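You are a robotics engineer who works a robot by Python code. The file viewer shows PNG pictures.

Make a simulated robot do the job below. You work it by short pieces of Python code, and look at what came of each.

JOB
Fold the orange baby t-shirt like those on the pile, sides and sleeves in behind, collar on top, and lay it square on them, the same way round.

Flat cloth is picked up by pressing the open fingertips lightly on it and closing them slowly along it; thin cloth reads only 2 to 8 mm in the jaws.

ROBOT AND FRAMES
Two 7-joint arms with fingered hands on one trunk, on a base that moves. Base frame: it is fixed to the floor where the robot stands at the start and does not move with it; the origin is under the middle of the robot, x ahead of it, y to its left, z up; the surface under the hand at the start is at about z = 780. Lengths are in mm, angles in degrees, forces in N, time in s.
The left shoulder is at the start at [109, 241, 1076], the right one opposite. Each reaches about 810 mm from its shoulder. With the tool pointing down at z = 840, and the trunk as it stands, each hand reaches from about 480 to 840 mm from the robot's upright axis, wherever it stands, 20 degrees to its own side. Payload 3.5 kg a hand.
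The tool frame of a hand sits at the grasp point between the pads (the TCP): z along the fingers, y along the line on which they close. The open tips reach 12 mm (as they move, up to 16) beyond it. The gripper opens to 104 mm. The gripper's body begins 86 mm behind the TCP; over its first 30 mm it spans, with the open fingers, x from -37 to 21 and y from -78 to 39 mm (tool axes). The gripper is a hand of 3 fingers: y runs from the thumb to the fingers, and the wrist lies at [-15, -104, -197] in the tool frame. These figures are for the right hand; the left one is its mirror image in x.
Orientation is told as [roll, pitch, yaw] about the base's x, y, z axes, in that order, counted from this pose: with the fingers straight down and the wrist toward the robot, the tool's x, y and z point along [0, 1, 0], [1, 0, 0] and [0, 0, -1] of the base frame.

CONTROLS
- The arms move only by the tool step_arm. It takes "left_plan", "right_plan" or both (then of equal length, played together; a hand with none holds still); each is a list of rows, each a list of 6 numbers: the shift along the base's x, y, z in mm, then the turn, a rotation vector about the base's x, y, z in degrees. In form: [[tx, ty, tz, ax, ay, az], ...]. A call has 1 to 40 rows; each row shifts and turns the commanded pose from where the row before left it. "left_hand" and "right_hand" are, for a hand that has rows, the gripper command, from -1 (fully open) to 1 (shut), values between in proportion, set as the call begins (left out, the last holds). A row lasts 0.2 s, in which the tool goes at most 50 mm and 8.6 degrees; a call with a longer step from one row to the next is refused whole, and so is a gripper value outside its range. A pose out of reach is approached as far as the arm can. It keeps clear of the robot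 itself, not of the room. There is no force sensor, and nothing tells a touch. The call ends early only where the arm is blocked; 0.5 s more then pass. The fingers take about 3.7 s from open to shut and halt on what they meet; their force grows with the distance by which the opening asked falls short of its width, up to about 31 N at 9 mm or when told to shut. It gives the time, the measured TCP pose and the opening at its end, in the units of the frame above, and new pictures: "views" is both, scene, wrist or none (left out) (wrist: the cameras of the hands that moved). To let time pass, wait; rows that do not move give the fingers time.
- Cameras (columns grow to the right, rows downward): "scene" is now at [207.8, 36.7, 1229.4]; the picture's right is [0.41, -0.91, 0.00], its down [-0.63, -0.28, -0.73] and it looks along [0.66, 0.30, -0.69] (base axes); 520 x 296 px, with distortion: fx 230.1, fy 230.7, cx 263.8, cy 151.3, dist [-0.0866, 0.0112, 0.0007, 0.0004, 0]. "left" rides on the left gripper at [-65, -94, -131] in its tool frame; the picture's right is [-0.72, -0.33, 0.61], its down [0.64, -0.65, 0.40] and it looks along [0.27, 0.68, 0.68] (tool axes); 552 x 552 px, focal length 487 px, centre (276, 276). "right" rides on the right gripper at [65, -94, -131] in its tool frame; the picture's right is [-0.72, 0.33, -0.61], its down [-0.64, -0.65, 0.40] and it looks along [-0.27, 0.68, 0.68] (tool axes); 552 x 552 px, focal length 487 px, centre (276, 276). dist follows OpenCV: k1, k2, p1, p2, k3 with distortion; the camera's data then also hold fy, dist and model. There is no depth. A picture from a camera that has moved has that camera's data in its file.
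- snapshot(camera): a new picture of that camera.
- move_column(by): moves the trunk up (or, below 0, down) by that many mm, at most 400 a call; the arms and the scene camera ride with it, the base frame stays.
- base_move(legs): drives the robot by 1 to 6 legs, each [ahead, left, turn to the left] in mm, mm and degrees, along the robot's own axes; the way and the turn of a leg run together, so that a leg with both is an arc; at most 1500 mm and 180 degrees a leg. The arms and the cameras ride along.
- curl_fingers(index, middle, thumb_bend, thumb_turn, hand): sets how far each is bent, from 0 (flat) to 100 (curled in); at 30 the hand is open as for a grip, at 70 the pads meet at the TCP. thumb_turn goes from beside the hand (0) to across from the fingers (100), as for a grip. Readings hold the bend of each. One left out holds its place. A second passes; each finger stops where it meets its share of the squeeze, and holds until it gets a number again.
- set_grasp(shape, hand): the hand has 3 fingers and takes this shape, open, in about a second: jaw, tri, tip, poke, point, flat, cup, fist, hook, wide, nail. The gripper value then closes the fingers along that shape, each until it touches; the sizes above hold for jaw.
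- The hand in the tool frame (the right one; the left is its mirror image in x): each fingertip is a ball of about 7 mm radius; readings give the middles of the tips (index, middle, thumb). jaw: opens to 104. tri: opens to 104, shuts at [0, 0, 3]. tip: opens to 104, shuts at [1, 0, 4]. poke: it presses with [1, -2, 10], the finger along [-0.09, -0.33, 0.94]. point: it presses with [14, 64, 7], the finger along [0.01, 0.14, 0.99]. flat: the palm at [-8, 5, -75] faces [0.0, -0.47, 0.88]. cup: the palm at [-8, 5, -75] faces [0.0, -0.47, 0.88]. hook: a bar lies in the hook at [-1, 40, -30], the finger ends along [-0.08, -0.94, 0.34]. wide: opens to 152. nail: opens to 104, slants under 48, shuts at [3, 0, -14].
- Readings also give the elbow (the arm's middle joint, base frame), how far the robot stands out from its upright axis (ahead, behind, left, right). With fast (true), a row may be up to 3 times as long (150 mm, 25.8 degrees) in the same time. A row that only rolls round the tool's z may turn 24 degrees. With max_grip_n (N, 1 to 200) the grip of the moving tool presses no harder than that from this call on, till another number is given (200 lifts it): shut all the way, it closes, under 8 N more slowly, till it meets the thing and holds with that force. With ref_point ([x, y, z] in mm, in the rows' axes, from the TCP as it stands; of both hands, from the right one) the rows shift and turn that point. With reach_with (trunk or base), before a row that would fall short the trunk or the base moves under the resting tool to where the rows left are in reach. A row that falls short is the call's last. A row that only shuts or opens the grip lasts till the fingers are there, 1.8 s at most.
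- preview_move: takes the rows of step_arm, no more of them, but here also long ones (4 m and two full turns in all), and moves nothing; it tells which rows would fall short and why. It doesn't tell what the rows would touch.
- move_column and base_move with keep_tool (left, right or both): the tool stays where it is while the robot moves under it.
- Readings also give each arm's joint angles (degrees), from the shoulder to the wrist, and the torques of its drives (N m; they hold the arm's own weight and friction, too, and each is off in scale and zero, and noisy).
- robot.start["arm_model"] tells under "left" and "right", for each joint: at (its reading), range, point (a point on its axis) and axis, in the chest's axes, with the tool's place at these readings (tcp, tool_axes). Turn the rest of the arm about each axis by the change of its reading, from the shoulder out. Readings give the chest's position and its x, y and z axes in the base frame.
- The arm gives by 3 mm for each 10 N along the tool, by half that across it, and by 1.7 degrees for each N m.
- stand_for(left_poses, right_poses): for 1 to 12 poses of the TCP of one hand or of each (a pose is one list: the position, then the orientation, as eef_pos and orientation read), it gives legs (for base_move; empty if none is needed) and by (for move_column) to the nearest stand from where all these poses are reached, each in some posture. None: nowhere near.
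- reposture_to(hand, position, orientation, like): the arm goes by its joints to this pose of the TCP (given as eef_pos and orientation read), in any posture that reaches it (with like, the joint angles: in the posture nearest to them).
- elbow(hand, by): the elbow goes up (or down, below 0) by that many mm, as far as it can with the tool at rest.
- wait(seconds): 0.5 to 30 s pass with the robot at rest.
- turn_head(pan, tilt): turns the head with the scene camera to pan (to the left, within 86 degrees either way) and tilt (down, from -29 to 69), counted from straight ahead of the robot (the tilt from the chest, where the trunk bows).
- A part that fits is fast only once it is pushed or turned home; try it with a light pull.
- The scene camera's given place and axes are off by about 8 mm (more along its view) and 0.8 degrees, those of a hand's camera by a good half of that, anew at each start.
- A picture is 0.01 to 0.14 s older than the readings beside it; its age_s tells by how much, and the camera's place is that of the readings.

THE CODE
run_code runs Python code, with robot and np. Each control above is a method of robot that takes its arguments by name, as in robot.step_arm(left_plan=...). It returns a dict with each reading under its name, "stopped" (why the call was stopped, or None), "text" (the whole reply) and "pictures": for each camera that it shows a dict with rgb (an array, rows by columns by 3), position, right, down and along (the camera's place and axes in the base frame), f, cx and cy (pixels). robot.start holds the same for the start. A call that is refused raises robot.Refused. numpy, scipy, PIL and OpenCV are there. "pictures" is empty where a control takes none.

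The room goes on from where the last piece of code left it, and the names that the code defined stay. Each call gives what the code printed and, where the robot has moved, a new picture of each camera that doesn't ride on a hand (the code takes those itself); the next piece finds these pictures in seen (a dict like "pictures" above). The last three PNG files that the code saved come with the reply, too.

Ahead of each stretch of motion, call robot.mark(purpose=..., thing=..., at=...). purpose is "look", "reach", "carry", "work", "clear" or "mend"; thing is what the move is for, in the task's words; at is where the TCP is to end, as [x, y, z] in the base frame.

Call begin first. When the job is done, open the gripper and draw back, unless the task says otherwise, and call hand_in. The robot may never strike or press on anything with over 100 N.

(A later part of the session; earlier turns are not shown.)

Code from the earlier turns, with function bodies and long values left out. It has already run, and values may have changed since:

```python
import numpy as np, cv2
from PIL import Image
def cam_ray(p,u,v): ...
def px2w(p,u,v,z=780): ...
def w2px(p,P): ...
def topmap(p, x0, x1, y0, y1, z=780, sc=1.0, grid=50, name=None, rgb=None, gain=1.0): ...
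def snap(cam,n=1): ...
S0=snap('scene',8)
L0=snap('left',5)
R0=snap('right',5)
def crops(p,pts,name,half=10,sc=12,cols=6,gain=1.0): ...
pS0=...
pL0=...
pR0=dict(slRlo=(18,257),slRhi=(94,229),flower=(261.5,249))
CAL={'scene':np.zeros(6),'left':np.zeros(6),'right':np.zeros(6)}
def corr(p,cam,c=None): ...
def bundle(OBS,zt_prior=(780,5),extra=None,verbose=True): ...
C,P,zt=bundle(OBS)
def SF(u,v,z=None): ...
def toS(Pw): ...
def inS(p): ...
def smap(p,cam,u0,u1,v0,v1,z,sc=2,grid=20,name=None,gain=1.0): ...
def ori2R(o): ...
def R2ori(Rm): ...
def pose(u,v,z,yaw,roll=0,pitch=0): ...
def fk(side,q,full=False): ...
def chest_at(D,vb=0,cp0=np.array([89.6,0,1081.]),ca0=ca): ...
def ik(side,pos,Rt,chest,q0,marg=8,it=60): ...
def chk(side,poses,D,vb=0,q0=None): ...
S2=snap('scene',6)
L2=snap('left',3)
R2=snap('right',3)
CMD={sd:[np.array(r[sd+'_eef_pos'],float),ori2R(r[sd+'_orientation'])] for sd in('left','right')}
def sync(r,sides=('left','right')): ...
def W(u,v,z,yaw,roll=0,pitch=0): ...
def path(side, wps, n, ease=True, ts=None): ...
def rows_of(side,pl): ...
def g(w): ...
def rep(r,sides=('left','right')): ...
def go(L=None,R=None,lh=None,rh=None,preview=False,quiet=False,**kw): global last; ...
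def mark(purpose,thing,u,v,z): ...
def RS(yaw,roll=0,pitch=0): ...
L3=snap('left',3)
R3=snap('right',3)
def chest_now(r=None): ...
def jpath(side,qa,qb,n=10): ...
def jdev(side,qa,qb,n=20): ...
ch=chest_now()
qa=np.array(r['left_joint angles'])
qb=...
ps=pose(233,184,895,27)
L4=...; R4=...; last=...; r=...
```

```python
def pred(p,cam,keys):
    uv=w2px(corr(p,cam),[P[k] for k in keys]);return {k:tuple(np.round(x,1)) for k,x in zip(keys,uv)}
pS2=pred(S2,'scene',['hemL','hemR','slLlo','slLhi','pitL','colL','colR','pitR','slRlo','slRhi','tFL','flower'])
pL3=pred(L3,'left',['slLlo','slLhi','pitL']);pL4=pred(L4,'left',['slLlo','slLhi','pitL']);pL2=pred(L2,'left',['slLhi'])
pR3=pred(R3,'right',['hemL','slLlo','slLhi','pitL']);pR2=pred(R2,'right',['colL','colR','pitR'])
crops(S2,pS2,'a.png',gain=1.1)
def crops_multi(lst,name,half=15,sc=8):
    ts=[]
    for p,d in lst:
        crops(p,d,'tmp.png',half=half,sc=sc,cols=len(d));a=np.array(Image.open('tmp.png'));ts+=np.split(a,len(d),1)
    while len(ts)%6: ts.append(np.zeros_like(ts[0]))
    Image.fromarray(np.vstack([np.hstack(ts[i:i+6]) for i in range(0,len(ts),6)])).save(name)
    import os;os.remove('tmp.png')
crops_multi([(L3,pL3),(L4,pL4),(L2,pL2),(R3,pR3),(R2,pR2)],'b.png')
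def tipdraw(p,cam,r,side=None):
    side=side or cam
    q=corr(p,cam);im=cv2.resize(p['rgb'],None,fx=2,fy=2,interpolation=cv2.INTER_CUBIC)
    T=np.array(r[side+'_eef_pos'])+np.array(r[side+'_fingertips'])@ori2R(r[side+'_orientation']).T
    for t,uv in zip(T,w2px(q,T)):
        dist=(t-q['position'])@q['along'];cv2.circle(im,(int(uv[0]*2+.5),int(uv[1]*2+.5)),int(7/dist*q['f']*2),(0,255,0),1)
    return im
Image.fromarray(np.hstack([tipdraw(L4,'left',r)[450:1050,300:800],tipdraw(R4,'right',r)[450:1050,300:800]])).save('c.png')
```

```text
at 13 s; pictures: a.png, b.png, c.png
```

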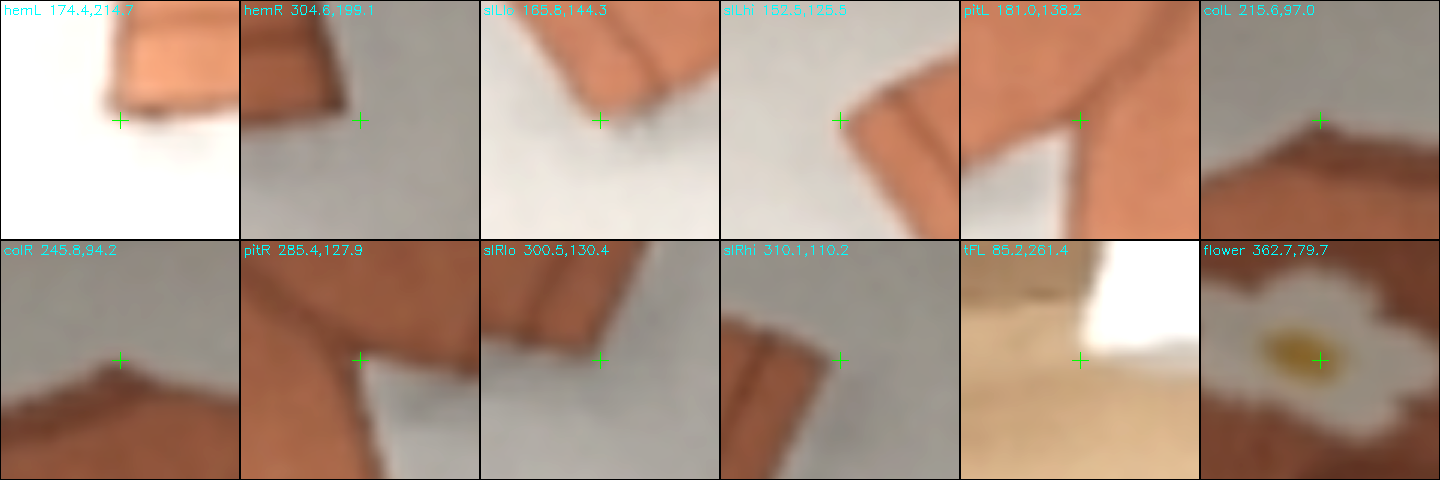

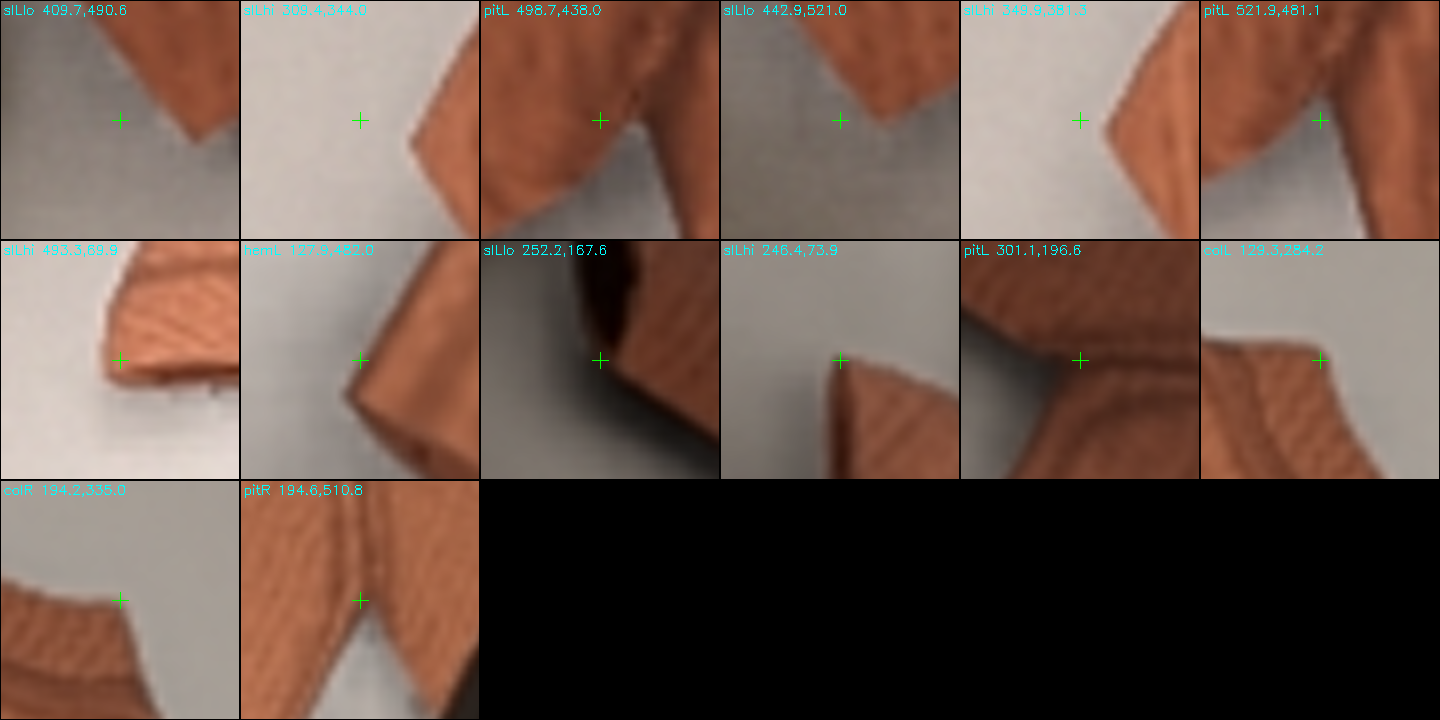

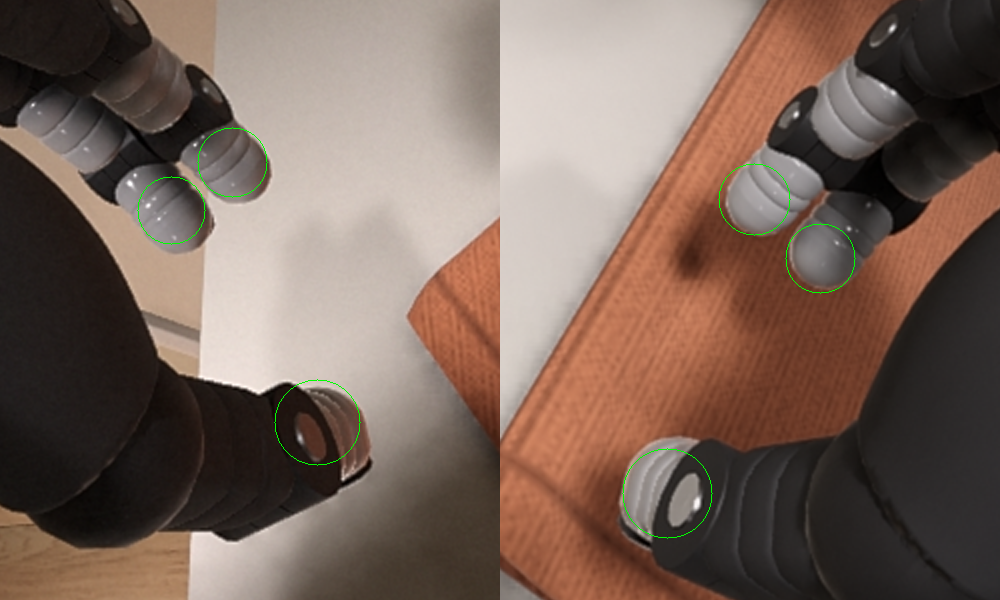

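```python
def adj(d,off,sc):
    return {k:(d[k][0]+off[k][0]/sc,d[k][1]+off[k][1]/sc) for k in off}
oS2=adj(pS2,dict(hemL=(-14,-3),hemR=(-11,-7),slLlo=(0,3),slLhi=(-3,2),pitL=(-6,2),colL=(2,2),colR=(0,2),pitR=(0,3),slRlo=(-4,-4),slRhi=(-7,0),tFL=(0,-8),flower=(-17,-2)),12)
oL3=adj(pL3,dict(slLlo=(76,25),slLhi=(48,24),pitL=(38,-3)),8);oL4=adj(pL4,dict(slLlo=(42,6),slLhi=(23,11),pitL=(5,-30)),8);oL2=adj(pL2,dict(slLhi=(-17,18)),8)
oR3=adj(pR3,dict(hemL=(-16,36),slLlo=(14,10),slLhi=(0,-4),pitL=(-18,6)),8);oR2=adj(pR2,dict(colL=(4,-12),colR=(3,4),pitR=(8,4)),8)
OBS=[('scene',S0,pS0),('left',L0,pL0),('right',R0,pR0),('scene',S2,oS2),('left',L3,oL3),('left',L4,oL4),('left',L2,oL2),('right',R3,oR3),('right',R2,oR2)]
def tipsW(r,side): return np.array(r[side+'_eef_pos'])+np.array(r[side+'_fingertips'])@ori2R(r[side+'_orientation']).T
TL=tipsW(r,'left');TR=tipsW(r,'right')
uL=w2px(corr(L4,'left'),TL)+np.array([[3,5],[6,7],[9,10]])/2;uR=w2px(corr(R4,'right'),TR)+np.array([[3,0],[-2,-1],[-4,4]])/2
def extra(C):
    return np.r_[((w2px(corr(L4,'left',C['left']),TL)-uL)/2.5).ravel(),((w2px(corr(R4,'right',C['right']),TR)-uR)/2.5).ravel()]
C,P,zt=bundle(OBS,extra=extra);CAL.update(C)
for k in P: print(k,toS(P[k]).round(1),P[k][2].round(1))
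```

```text
cost 25.618183474638347 n 152 zt 780.6 +- 1.0
scene [11.64  1.45 -6.68 -0.35  0.46  0.12]
left [-0.14 -1.29 -5.14 -0.3   0.76  0.34]
right [-0.81 -5.15  5.53  0.16 -0.03 -0.14]
colL [818.6 377.8 783.1]
colR [836.9 289.7 783. ]
flower [892.5 -57.3 817.3]
hemL [453.5 391.7 784.2]
hemR [507.6 130.3 783.4]
pitL [653.8 435.5 782.2]
pitR [707.  170.6 783.6]
slLhi [691.4 525.5 783.6]
slLlo [629.9 466.2 784.4]
slRhi [779.5 102.7 783.6]
slRlo [699.8 132.3 784.4]
tBL [841.3 640.  780.6]
tBR [1036.  -193.   780.6]
tFL [349.  537.5 780.5]
tFR [ 524.8 -297.6  780.6]
colL [354.9  43.3] 783.1
colR [355.  -46.7] 783.0
flower [ 339.1 -397.7] 817.3
hemL [  0.2 131. ] 784.2
hemR [   0.2 -135.9] 783.4
pitL [205.3 133.2] 782.2
pitR [ 203.6 -136.9] 783.6
slLhi [260.4 213.7] 783.6
slLlo [188.1 168.1] 784.4
slRhi [ 260.9 -218.2] 783.6
slRlo [ 188.8 -173. ] 784.4
tBL [430.4 295.5] 780.6
tBR [ 452.1 -559.7] 780.6
tFL [-72.5 295. ] 780.5
tFR [ -69.7 -558.5] 780.6
at 13 s; pictures: none, as the robot has not moved
```

```python
O=SF(0,-2)
mark("reach","orange baby t-shirt, left sleeve and hem corner",236,183,793)
r=go(path('left',[W(236,183,797,30)],7),path('right',[W(33,121,797,0)],7),lh=g(35),rh=g(35))
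for z in(795,793.5,792):
    r=go([W(236,183,z,30)],[W(33,121,z,0)])
def hands(name='a.png',n=2):
    global Lc,Rc
    Lc=snap('left',n);Rc=snap('right',n)
    Image.fromarray(np.hstack([Lc['rgb'],Rc['rgb']])).resize((1656,828),Image.BICUBIC).save(name)
hands()
```

```text
t 14.9 stopped None chest z 1081.8
left uvz [236.4 183.2] 797.0 err [0.3 0.3 0. ] rot err 0.2 w 35.0 bend [57.0, 57.0, 57.0, 100.0]
    tips tool [[-6.3, 24.1, 3.6], [10.6, 25.3, 2.6], [-0.8, -24.0, 3.1]] uvz [[260.4, 189.8, 793.3], [253.0, 205.0, 794.3], [215.9, 170.6, 794.0]]
    q [85.5, 29.3, -78.5, 90.3, 36.8, -90.9, 87.6] tau [13.03, 1.04, 4.88, 1.93, -0.8, 0.09, 0.1] elbow [-29. 368.] 993.0
right uvz [ 33.5 121.1] 797.1 err [0.5 0.2 0.1] rot err 0.5 w 35.0 bend [57.0, 57.0, 57.0, 100.0]
    tips tool [[6.6, 24.7, 4.2], [-10.7, 23.9, 3.9], [-0.2, -25.5, 3.1]] uvz [[58.2, 127.9, 792.9], [57.5, 110.6, 793.2], [8.0, 120.7, 794.0]]
    q [91.6, -8.0, -95.9, 100.7, 41.5, -100.1, 106.7] tau [10.81, -1.28, 6.79, 2.26, -0.49, -0.13, 0.01] elbow [  -3. -166.] 1009.0
t 15.6 stopped None chest z 1081.8
left uvz [236.3 183.6] 794.8 err [ 0.2  0.7 -0.2] rot err 0.2 w 35.0 bend [57.0, 57.0, 57.0, 100.0]
    tips tool [[-6.3, 24.1, 3.6], [10.6, 25.3, 2.6], [-0.8, -24.0, 3.1]] uvz [[260.4, 190.2, 791.1], [253.0, 205.4, 792.1], [215.9, 171.0, 791.8]]
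    q [85.3, 29.4, -78.5, 90.2, 36.6, -90.7, 87.6] tau [13.67, 0.26, 5.05, 1.83, -0.7, 0.01, 0.08] elbow [-29. 368.] 992.0
right uvz [ 33.6 121.1] 795.7 err [0.6 0.2 0.7] rot err 0.5 w 35.0 bend [57.0, 57.0, 57.0, 100.0]
    tips tool [[6.6, 24.7, 4.2], [-10.7, 23.9, 3.9], [-0.2, -25.5, 3.1]] uvz [[58.3, 127.9, 791.6], [57.6, 110.6, 791.8], [8.1, 120.6, 792.6]]
    q [91.4, -7.9, -96.1, 100.6, 41.3, -100.0, 106.7] tau [9.94, -1.55, 6.92, 1.86, -0.48, -0.2, 0.08] elbow [  -3. -166.] 1008.0
t 16.1 stopped None chest z 1080.7
left uvz [236.4 183.5] 793.9 err [0.3 0.6 0.4] rot err 0.2 w 35.0 bend [57.0, 57.0, 57.0, 100.0]
    tips tool [[-6.3, 24.1, 3.6], [10.6, 25.3, 2.6], [-0.8, -24.0, 3.1]] uvz [[260.4, 190.1, 790.2], [253.1, 205.3, 791.2], [216.0, 170.9, 790.9]]
    q [85.3, 29.4, -78.5, 90.4, 36.6, -90.8, 87.7] tau [13.53, 1.23, 5.12, 1.68, -0.65, 0.08, 0.03] elbow [-29. 368.] 990.0
right uvz [ 33.7 120.8] 793.9 err [ 0.7 -0.   0.4] rot err 0.5 w 35.3 bend [57.0, 57.0, 57.0, 100.0]
    tips tool [[6.6, 24.7, 4.2], [-10.7, 23.9, 3.9], [-0.2, -25.5, 3.1]] uvz [[58.3, 127.7, 789.7], [57.7, 110.4, 790.0], [8.2, 120.4, 790.8]]
    q [90.0, -7.8, -95.1, 100.6, 40.0, -101.0, 105.6] tau [10.52, -0.88, 6.67, 2.23, -0.59, -0.1, 0.04] elbow [  -4. -167.] 1000.0
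t 16.8 stopped None chest z 1080.8
left uvz [236.3 183.6] 793.0 err [0.2 0.7 1. ] rot err 0.2 w 35.3 bend [57.0, 57.0, 57.0, 100.0]
    tips tool [[-5.7, 24.4, 4.3], [10.6, 25.3, 2.6], [-0.8, -24.0, 3.1]] uvz [[260.3, 190.9, 788.6], [253.0, 205.4, 790.4], [215.9, 171.0, 789.9]]
    q [85.2, 29.4, -78.5, 90.3, 36.5, -90.6, 87.7] tau [12.56, 0.31, 4.62, 1.7, -0.43, 0.0, 0.06] elbow [-29. 368.] 990.0
right uvz [ 32.9 120.9] 793.2 err [-0.1 -0.1  1.2] rot err 0.4 w 35.7 bend [57.0, 57.0, 56.0, 100.0]
    tips tool [[6.6, 24.7, 4.2], [-10.7, 23.9, 3.9], [-0.2, -25.5, 3.1]] uvz [[57.6, 127.7, 789.1], [56.9, 110.4, 789.3], [7.4, 120.5, 790.1]]
    q [89.9, -7.8, -95.2, 100.7, 39.8, -101.0, 105.8] tau [9.35, -1.29, 6.3, 2.03, -0.24, -0.02, -0.07] elbow [  -4. -167.] 999.0
at 17 s; pictures: scene, a.png
```

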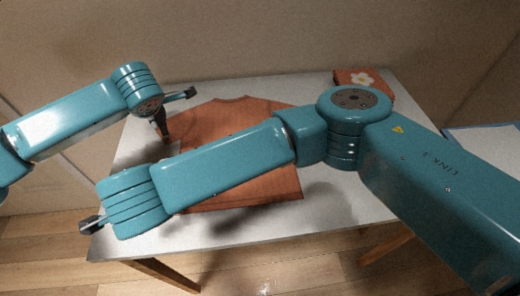

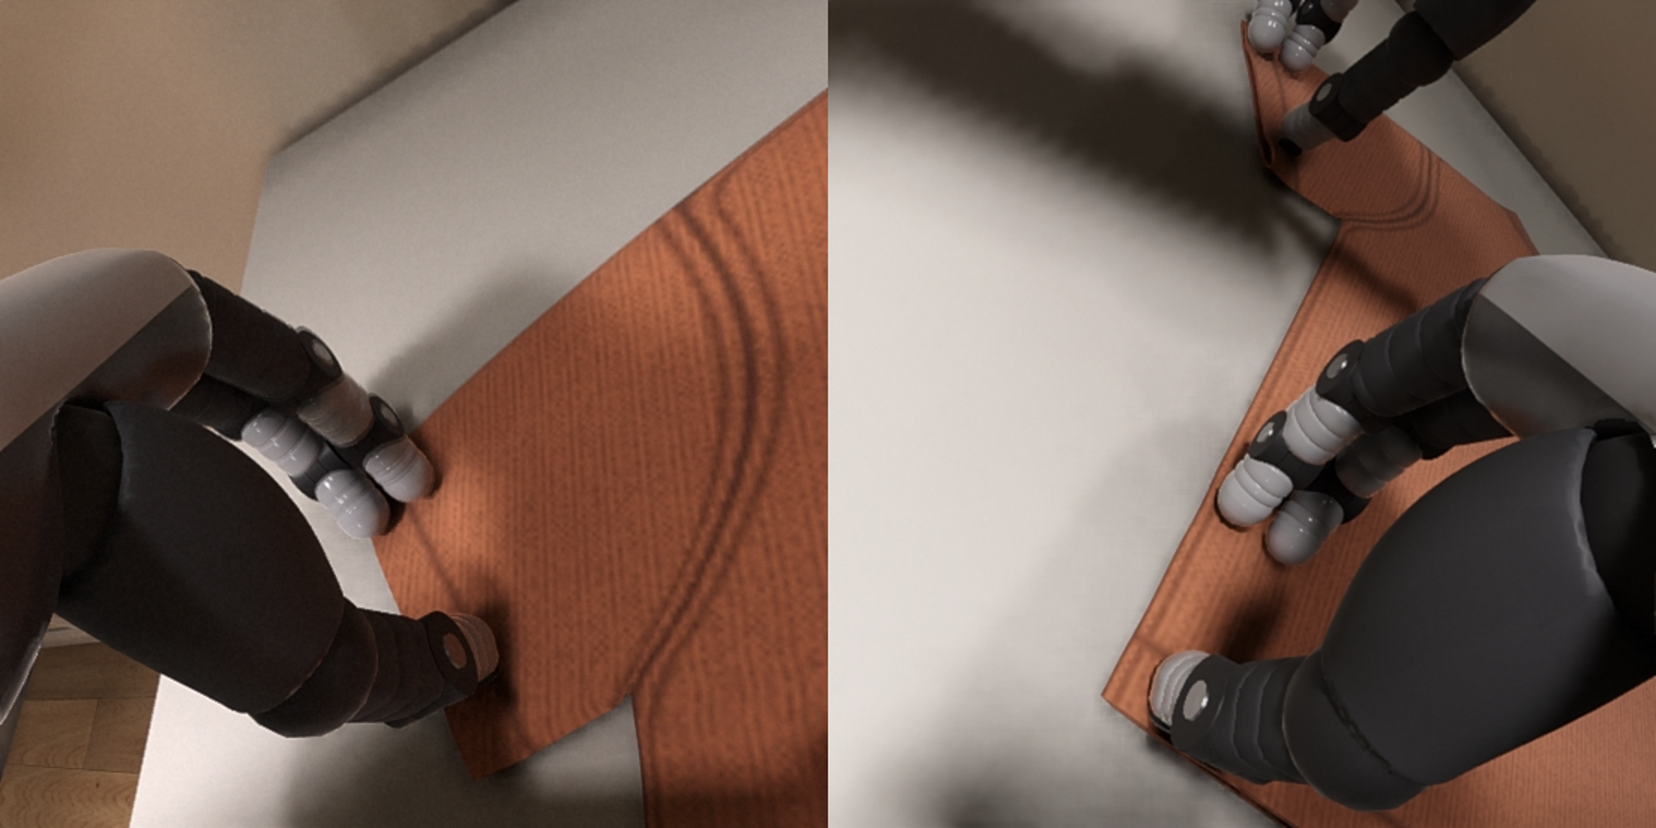

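```python
mark("work","orange baby t-shirt, pinch left side",236,183,792)
n=9
Lp=[W(236,183,791.5,30)]*n
Rp=[W(33+min(i+1,6)*2.3,121,791.5,0) for i in range(n)]
r=go(Lp,Rp,lh=1,rh=1)
hands()
```

```text
t 19.7 stopped None chest z 1080.8
left uvz [236.2 183.1] 793.2 err [0.2 0.1 1.7] rot err 0.1 w 0.0 bend [70.0, 71.0, 70.0, 100.0]
    tips tool [[-7.8, 0.7, 3.8], [9.5, 2.3, 3.5], [0.7, -5.5, 2.7]] uvz [[240.7, 176.6, 789.4], [233.5, 192.4, 789.7], [231.1, 180.9, 790.5]]
    q [85.1, 29.3, -78.5, 90.4, 36.3, -90.6, 87.8] tau [12.39, 1.36, 4.18, 1.28, -0.61, -0.09, 0.02] elbow [-29. 368.] 990.0
right uvz [ 47.  120.8] 794.1 err [ 0.2 -0.1  2.6] rot err 0.1 w 0.0 bend [70.0, 71.0, 70.0, 100.0]
    tips tool [[5.6, 2.9, 4.2], [-10.3, 2.0, 5.3], [0.0, -10.7, 3.8]] uvz [[49.9, 126.5, 789.9], [49.0, 110.6, 788.8], [36.3, 120.8, 790.3]]
    q [90.2, -7.4, -94.6, 98.4, 39.8, -99.4, 103.9] tau [8.77, -1.11, 5.22, 1.57, -0.05, -0.02, -0.02] elbow [  -4. -169.] 1001.0
at 20 s; pictures: scene, a.png
```

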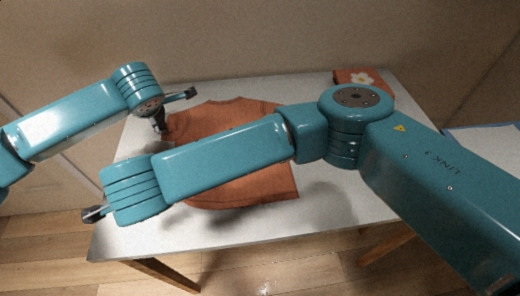

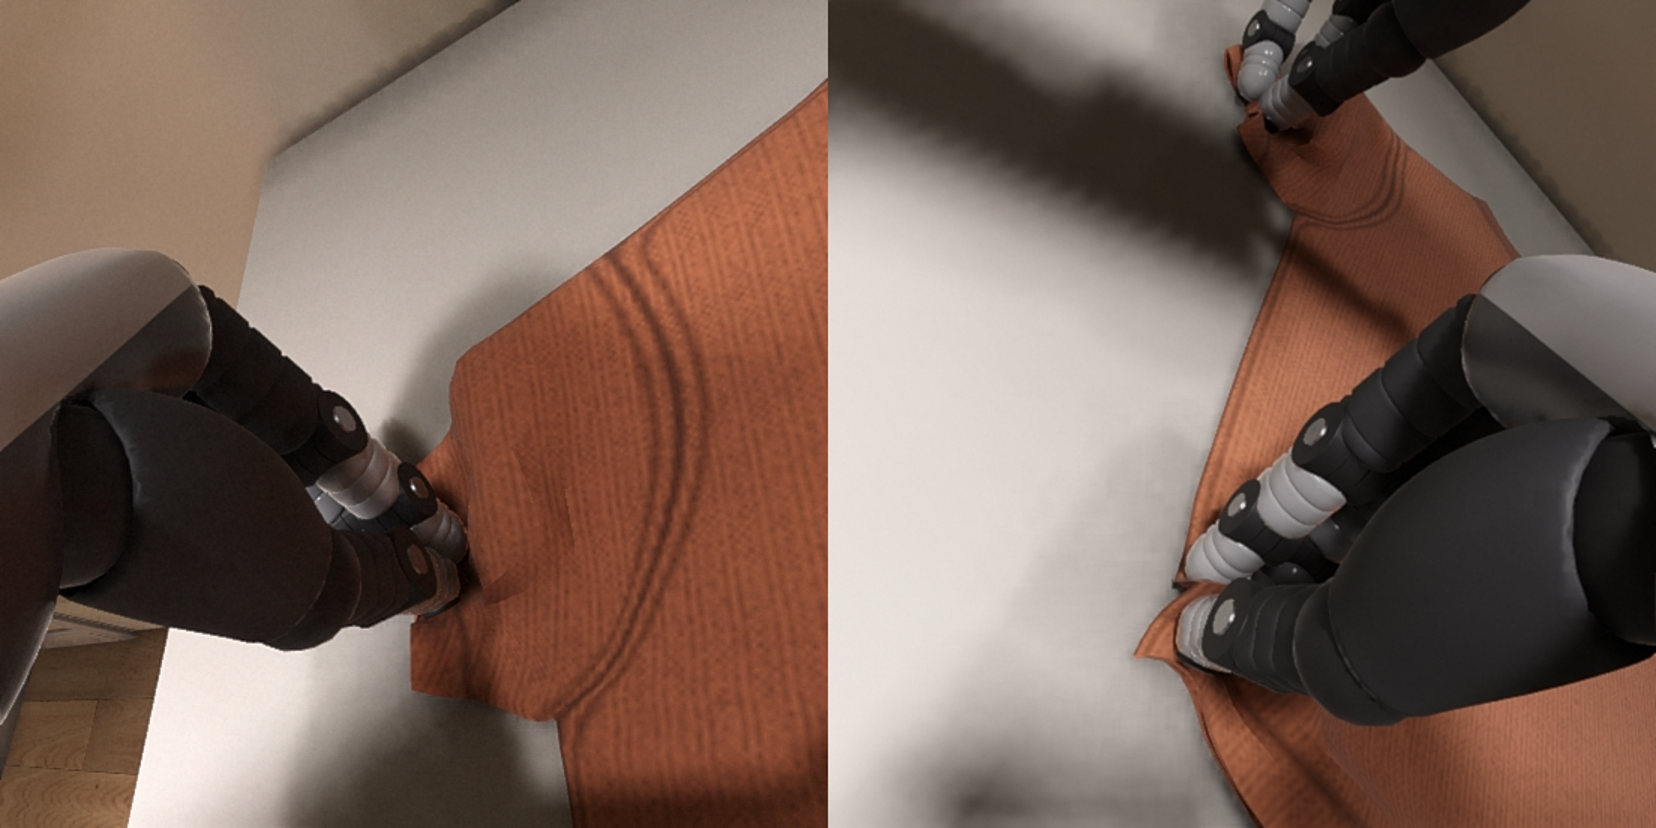

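```python
def outline(im,u1,v1,sc,pts=None,col=(0,255,0)):
    pts=pts or [(0,133),(204,134.5),(188,170.5),(260.5,216),(355,45),(340,0),(355,-45),(260.5,-216),(188,-170.5),(204,-134.5),(0,-133.5)]
    cv2.polylines(im,[np.array([[(v1-v)*sc,(u1-u)*sc] for u,v in pts]).round().astype(np.int32)],True,col,1);return im
Sc=snap('scene',3)
ims=[outline(smap(p,c,-60,400,-240,260,783.5,sc=1.1,grid=50),400,260,1.1) for p,c in((Sc,'scene'),(Lc,'left'),(Rc,'right'))]
Image.fromarray(np.hstack(ims)).save('b.png')
Image.fromarray(np.hstack([cv2.resize(Lc['rgb'][280:480,220:400],None,fx=4,fy=4,interpolation=cv2.INTER_CUBIC),cv2.resize(Rc['rgb'][320:520,170:350],None,fx=4,fy=4,interpolation=cv2.INTER_CUBIC)])).save('c.png')
Image.fromarray(cv2.resize(Rc['rgb'][0:180,230:430],None,fx=5,fy=5,interpolation=cv2.INTER_CUBIC)).save('a.png')
```

```text
at 20 s; pictures: b.png, c.png, a.png
```

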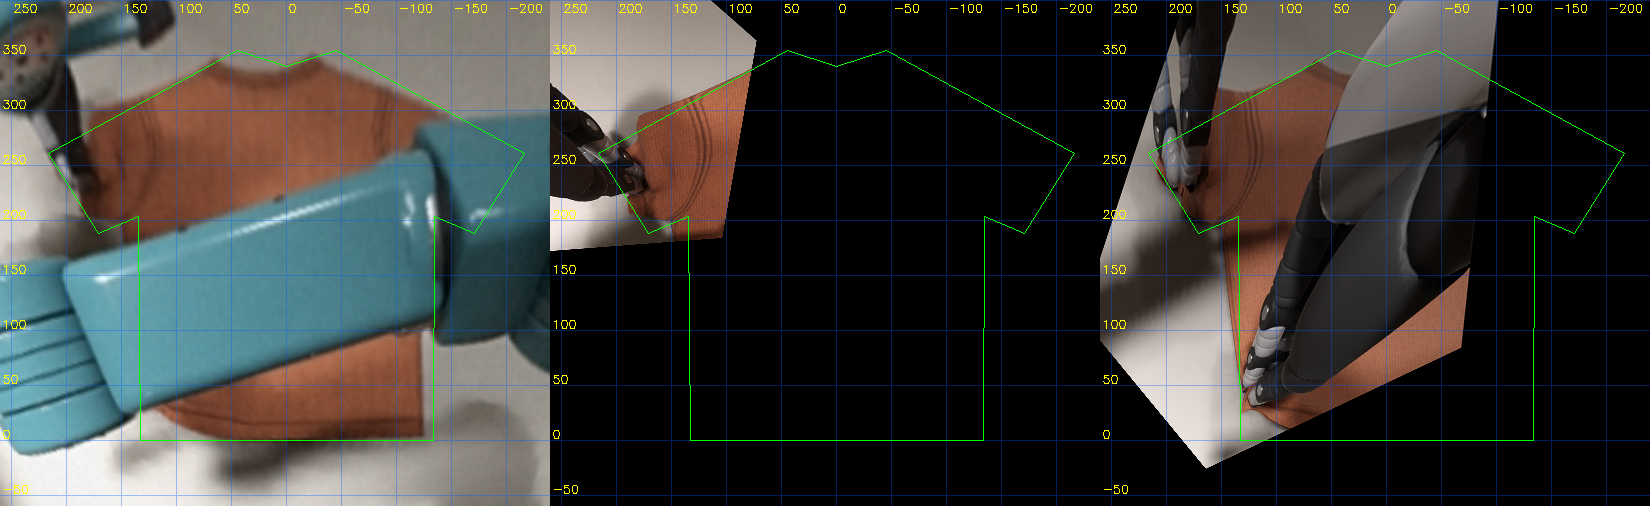

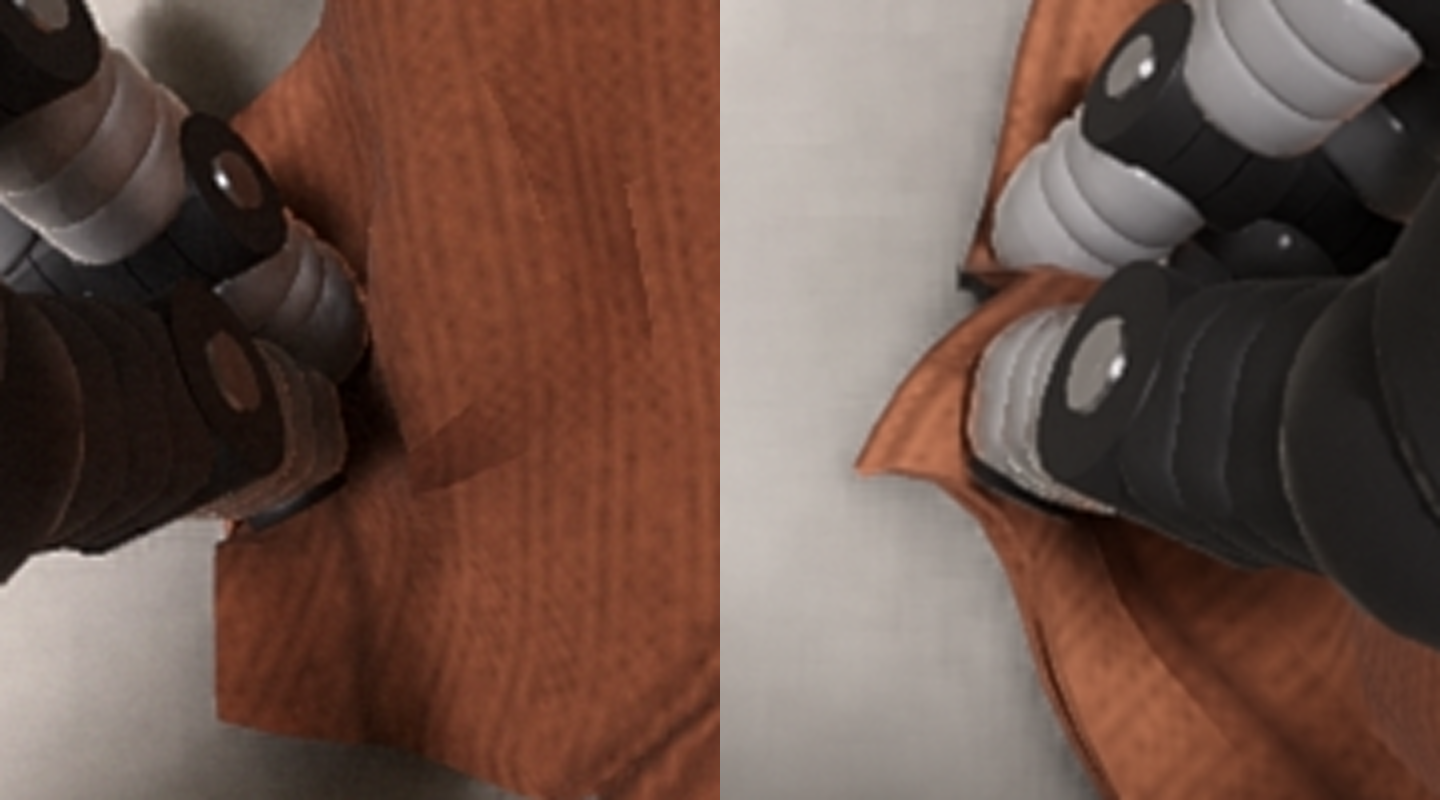

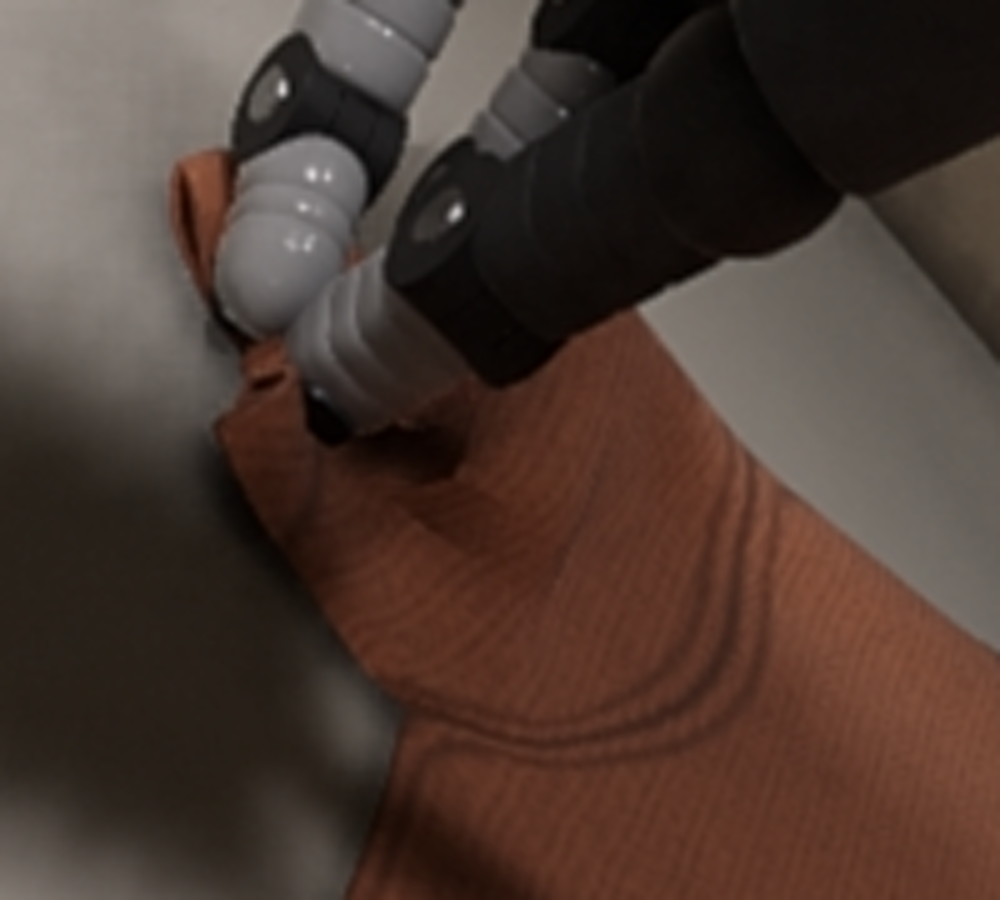

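```python
mark("work","orange baby t-shirt, fold left side in",236,150,850)
r=go(path('left',[W(236,178,815,28,2),W(236,158,848,20,6)],6),path('right',[W(44,120,805,0,2),W(40,113,820,0,6)],6))
hands()
```

```text
t 21.9 stopped None chest z 1081.3
left uvz [236.2 158.2] 848.0 err [0.1 0.3 0. ] rot err 0.2 w 0.0 bend [71.0, 71.0, 70.0, 100.0]
    tips tool [[-6.0, 1.2, 3.9], [9.5, 2.3, 3.5], [2.2, -2.9, 3.1]] uvz [[239.2, 153.5, 843.5], [235.0, 168.3, 845.5], [232.6, 159.6, 845.1]]
    q [92.4, 25.7, -78.9, 90.2, 41.4, -94.9, 76.9] tau [13.99, 0.59, 5.37, 1.23, -0.79, 0.09, 0.07] elbow [-14. 350.] 1023.0
right uvz [ 40.5 113. ] 820.4 err [0.5 0.1 0.4] rot err 0.2 w 0.0 bend [71.0, 71.0, 70.0, 100.0]
    tips tool [[5.6, 2.9, 4.2], [-10.3, 2.0, 5.3], [0.2, -9.9, 4.4]] uvz [[43.4, 119.0, 816.8], [42.6, 103.3, 814.0], [30.7, 113.6, 816.0]]
    q [90.4, -2.4, -90.9, 107.0, 39.2, -99.8, 106.9] tau [10.83, -1.23, 6.99, 2.25, -0.52, -0.08, 0.05] elbow [   2. -195.] 1003.0
at 22 s; pictures: scene, a.png
```

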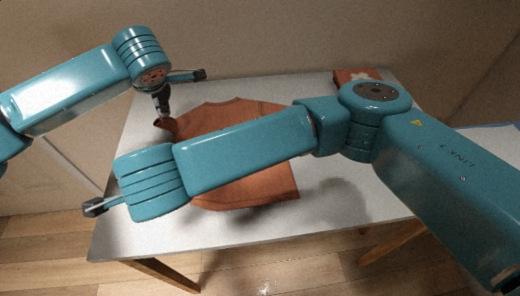

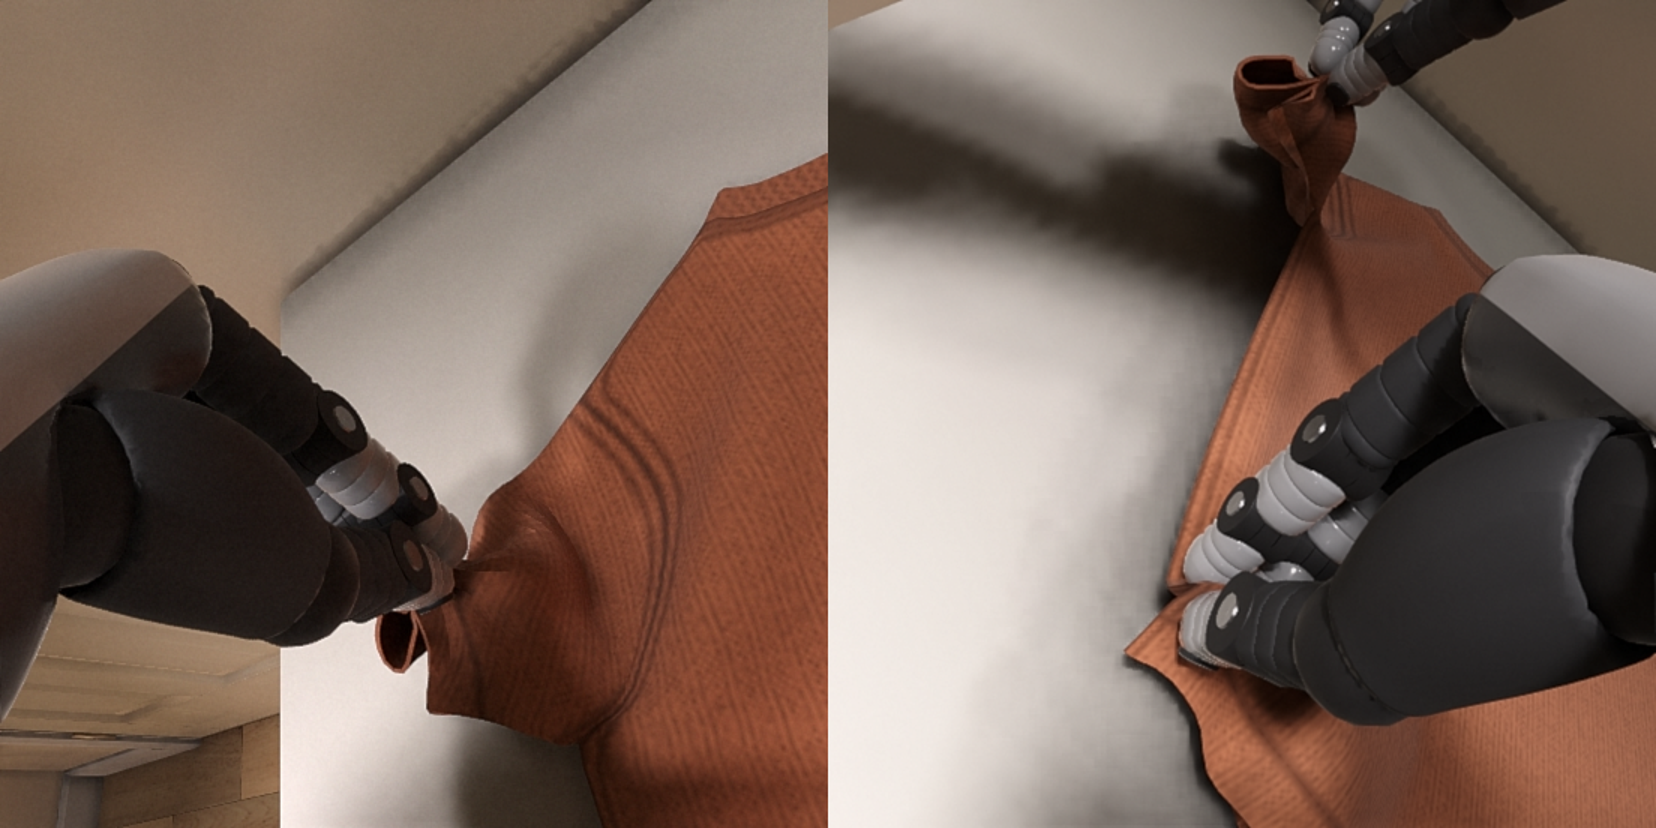

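```python
mark("work","orange baby t-shirt, fold left side in",236,10,850)
Lp=path('left',[W(236,120,878,10,11),W(236,75,884,-2,17),W(236,15,856,-15,26)],10)
Rp=path('right',[W(38,100,832,0,12),W(36,80,836,0,20),W(35,55,827,0,30)],10)
pr=go(Lp,Rp,preview=True)
if 'every row is in reach' in pr['text']:
    r=go(Lp,Rp);hands()
    Sc=snap('scene',3)
    ims=[outline(smap(p,c,-60,400,-240,260,783.5,sc=1.1,grid=50),400,260,1.1) for p,c in((Sc,'scene'),(Lc,'left'),(Rc,'right'))]
    Image.fromarray(np.hstack(ims)).save('b.png')
```

```text
left_plan 10 max step 20.9 6.1
right_plan 10 max step 8.9 3.4
every row is in reach
left fingertips at the last pose, as now bent (base frame): [[709.0, 320.0, 850.0], [712.0, 335.0, 857.0], [705.0, 327.0, 854.0]]
right fingertips at the last pose, as now bent (base frame): [[505.0, 330.0, 827.0], [507.0, 316.0, 818.0], [493.0, 322.0, 824.0]]
t 24.4 stopped None chest z 1081.2
left uvz [236.3  15.1] 855.4 err [ 0.2  0.1 -0.6] rot err 0.2 w 0.0 bend [72.0, 70.0, 70.0, 100.0]
    tips tool [[-6.3, -2.7, 1.6], [10.2, 4.8, 4.2], [2.9, -1.9, 2.3]] uvz [[232.4, 11.0, 851.2], [243.7, 24.5, 856.1], [235.3, 19.0, 854.6]]
    q [99.1, 2.5, -89.9, 76.2, 40.8, -88.2, 50.8] tau [14.01, 0.41, 5.14, 0.81, -0.85, 0.12, 0.12] elbow [ 10. 229.] 1049.0
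right uvz [35.3 54.9] 827.0 err [0.3 0.  0. ] rot err 0.3 w 0.0 bend [71.0, 71.0, 70.0, 100.0]
    tips tool [[5.6, 2.9, 4.2], [-10.3, 2.0, 5.3], [0.2, -9.9, 4.4]] uvz [[38.2, 61.9, 826.2], [37.3, 48.7, 817.3], [25.4, 57.3, 823.2]]
    q [82.1, 23.8, -89.3, 130.2, 24.8, -81.7, 116.3] tau [9.55, -0.41, 6.36, 3.46, -0.48, 0.36, -0.01] elbow [ -22. -332.] 968.0
at 26 s; pictures: scene, a.png, b.png
```

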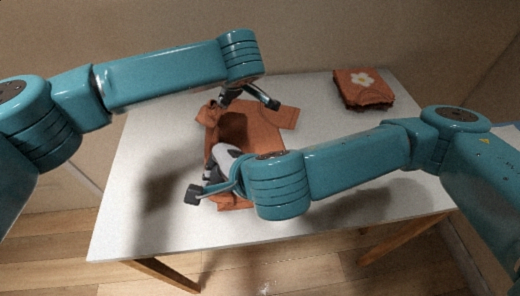

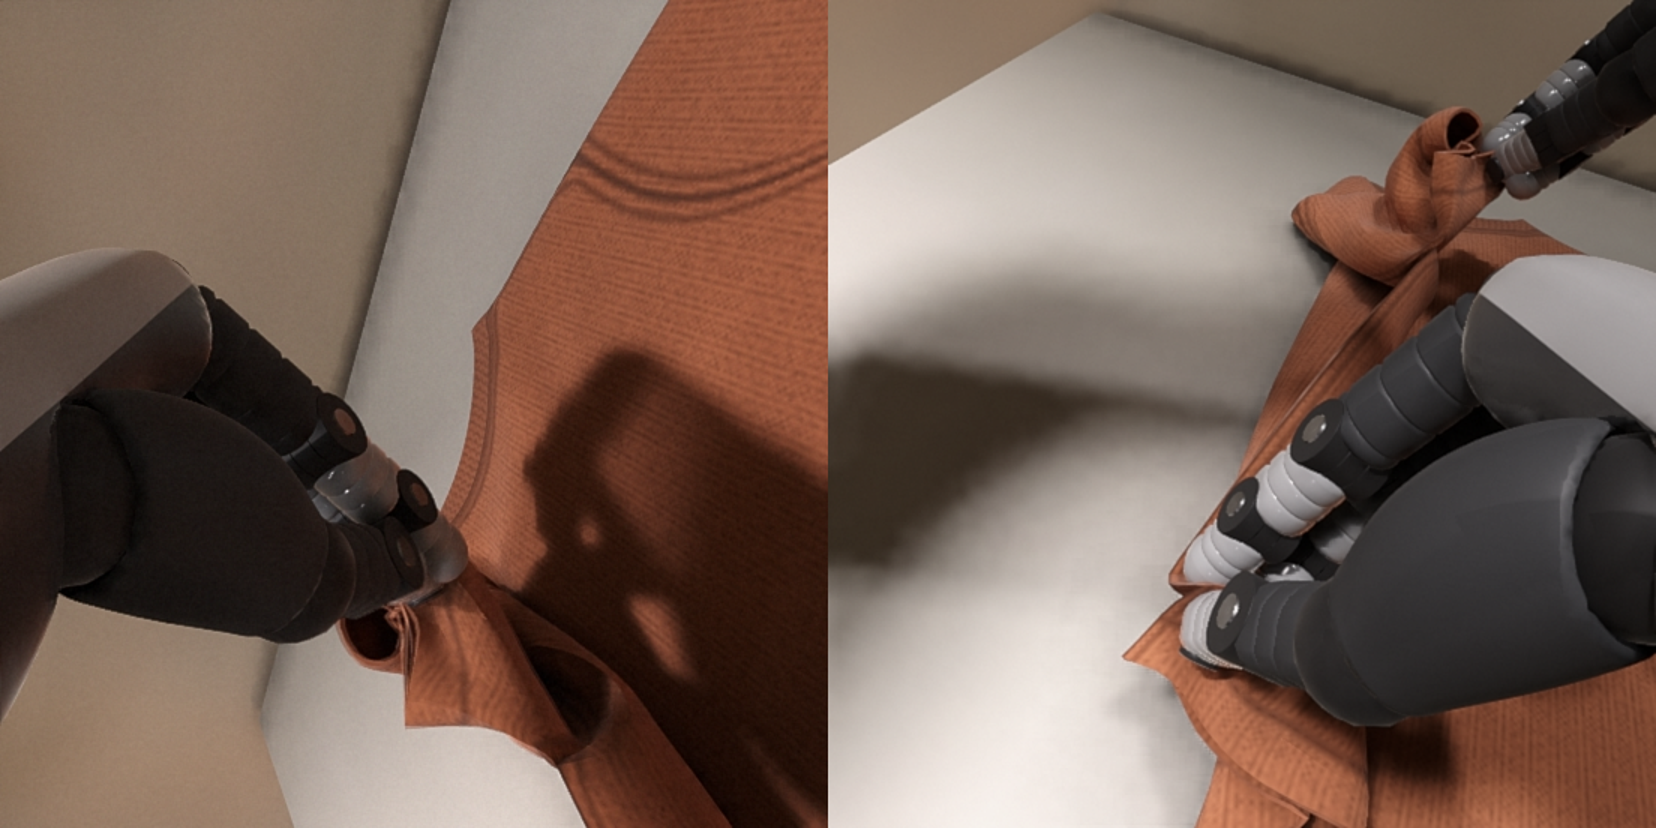

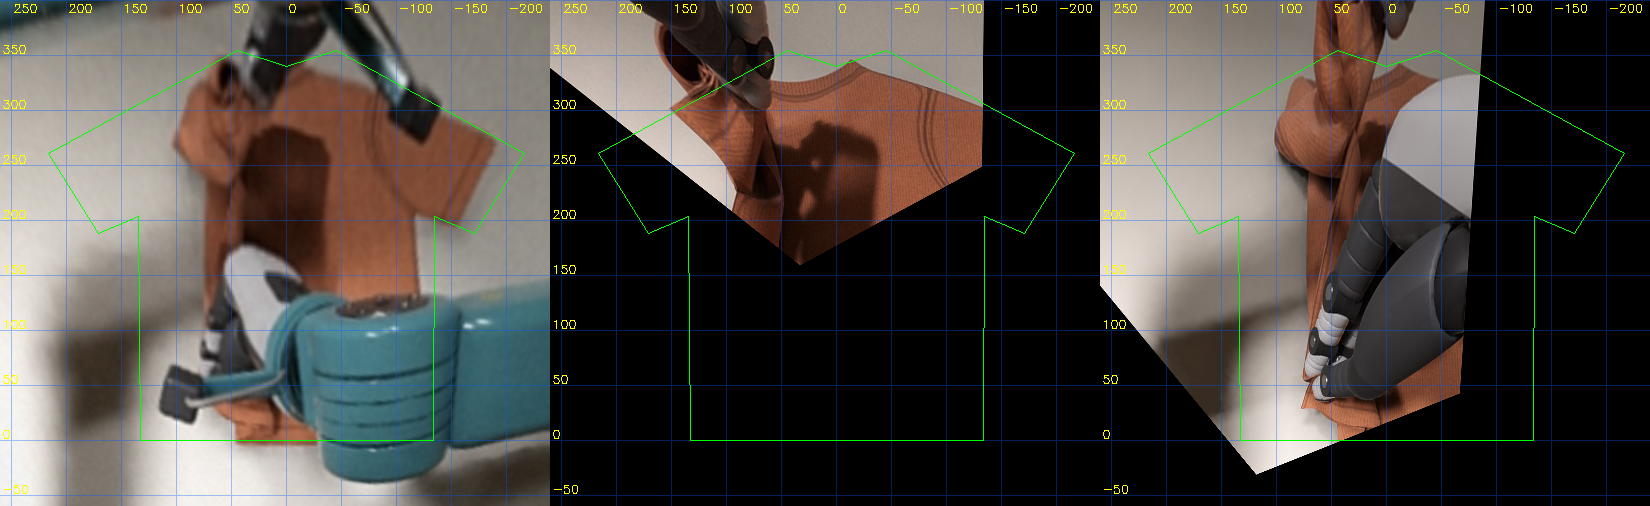

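```python
mark("work","orange baby t-shirt, fold left side in",238,-6,815)
Lp=path('left',[W(237,2,838,-20,34),W(238,-6,815,-24,40)],8)
Rp=path('right',[W(35,60,826,0,47),W(35,64,818,0,62)],8)
chk('right',[(35,64,818,0,62)],397,q0=last['right_joint angles'])
pr=go(Lp,Rp,preview=True)
if 'every row is in reach' in pr['text']:
    r=go(Lp,Rp);hands()
    Sc=snap('scene',3)
    Image.fromarray(cv2.resize(Sc['rgb'][60:250,140:380],None,fx=5,fy=5,interpolation=cv2.INTER_CUBIC)).save('b.png')
```

```text
right (35, 64, 818, 0, 62) err 0.0 [ 59.  36. -83. 128.  -4. -46. 130.] elbow [-104. -395.] 891.0
left_plan 8 max step 7.8 3.1
right_plan 8 max step 2.8 5.7
every row is in reach
left fingertips at the last pose, as now bent (base frame): [[710.0, 301.0, 810.0], [723.0, 313.0, 817.0], [715.0, 307.0, 815.0]]
right fingertips at the last pose, as now bent (base frame): [[503.0, 337.0, 822.0], [504.0, 331.0, 807.0], [491.0, 332.0, 816.0]]
t 27.8 stopped None chest z 1081.7
left uvz [237.2  -5.8] 815.0 err [-0.9  0.1  0. ] rot err 0.3 w 0.0 bend [72.0, 69.0, 70.0, 100.0]
    tips tool [[-5.8, -3.8, 2.0], [11.5, 6.2, 5.1], [2.5, -0.6, 2.3]] uvz [[232.4, -7.1, 809.7], [247.7, 2.8, 818.5], [238.0, -2.4, 814.8]]
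    q [91.9, -4.6, -93.2, 70.4, 26.6, -88.0, 42.1] tau [13.53, -1.32, 4.95, 0.71, -1.08, 0.16, 0.02] elbow [ -1. 192.] 1011.0
right uvz [35.2 64. ] 818.5 err [ 0.2 -0.   0.5] rot err 0.3 w 0.0 bend [71.0, 71.0, 70.0, 100.0]
    tips tool [[5.6, 2.9, 4.2], [-10.3, 2.0, 5.3], [-1.1, -8.4, 3.6]] uvz [[38.1, 70.3, 821.5], [37.3, 63.8, 806.9], [26.8, 66.6, 815.8]]
    q [60.0, 37.0, -84.5, 127.6, -5.1, -45.3, 132.5] tau [8.01, 0.69, 5.42, 4.5, -0.35, 0.68, -0.04] elbow [-102. -396.] 898.0
at 28 s; pictures: scene, a.png, b.png
```

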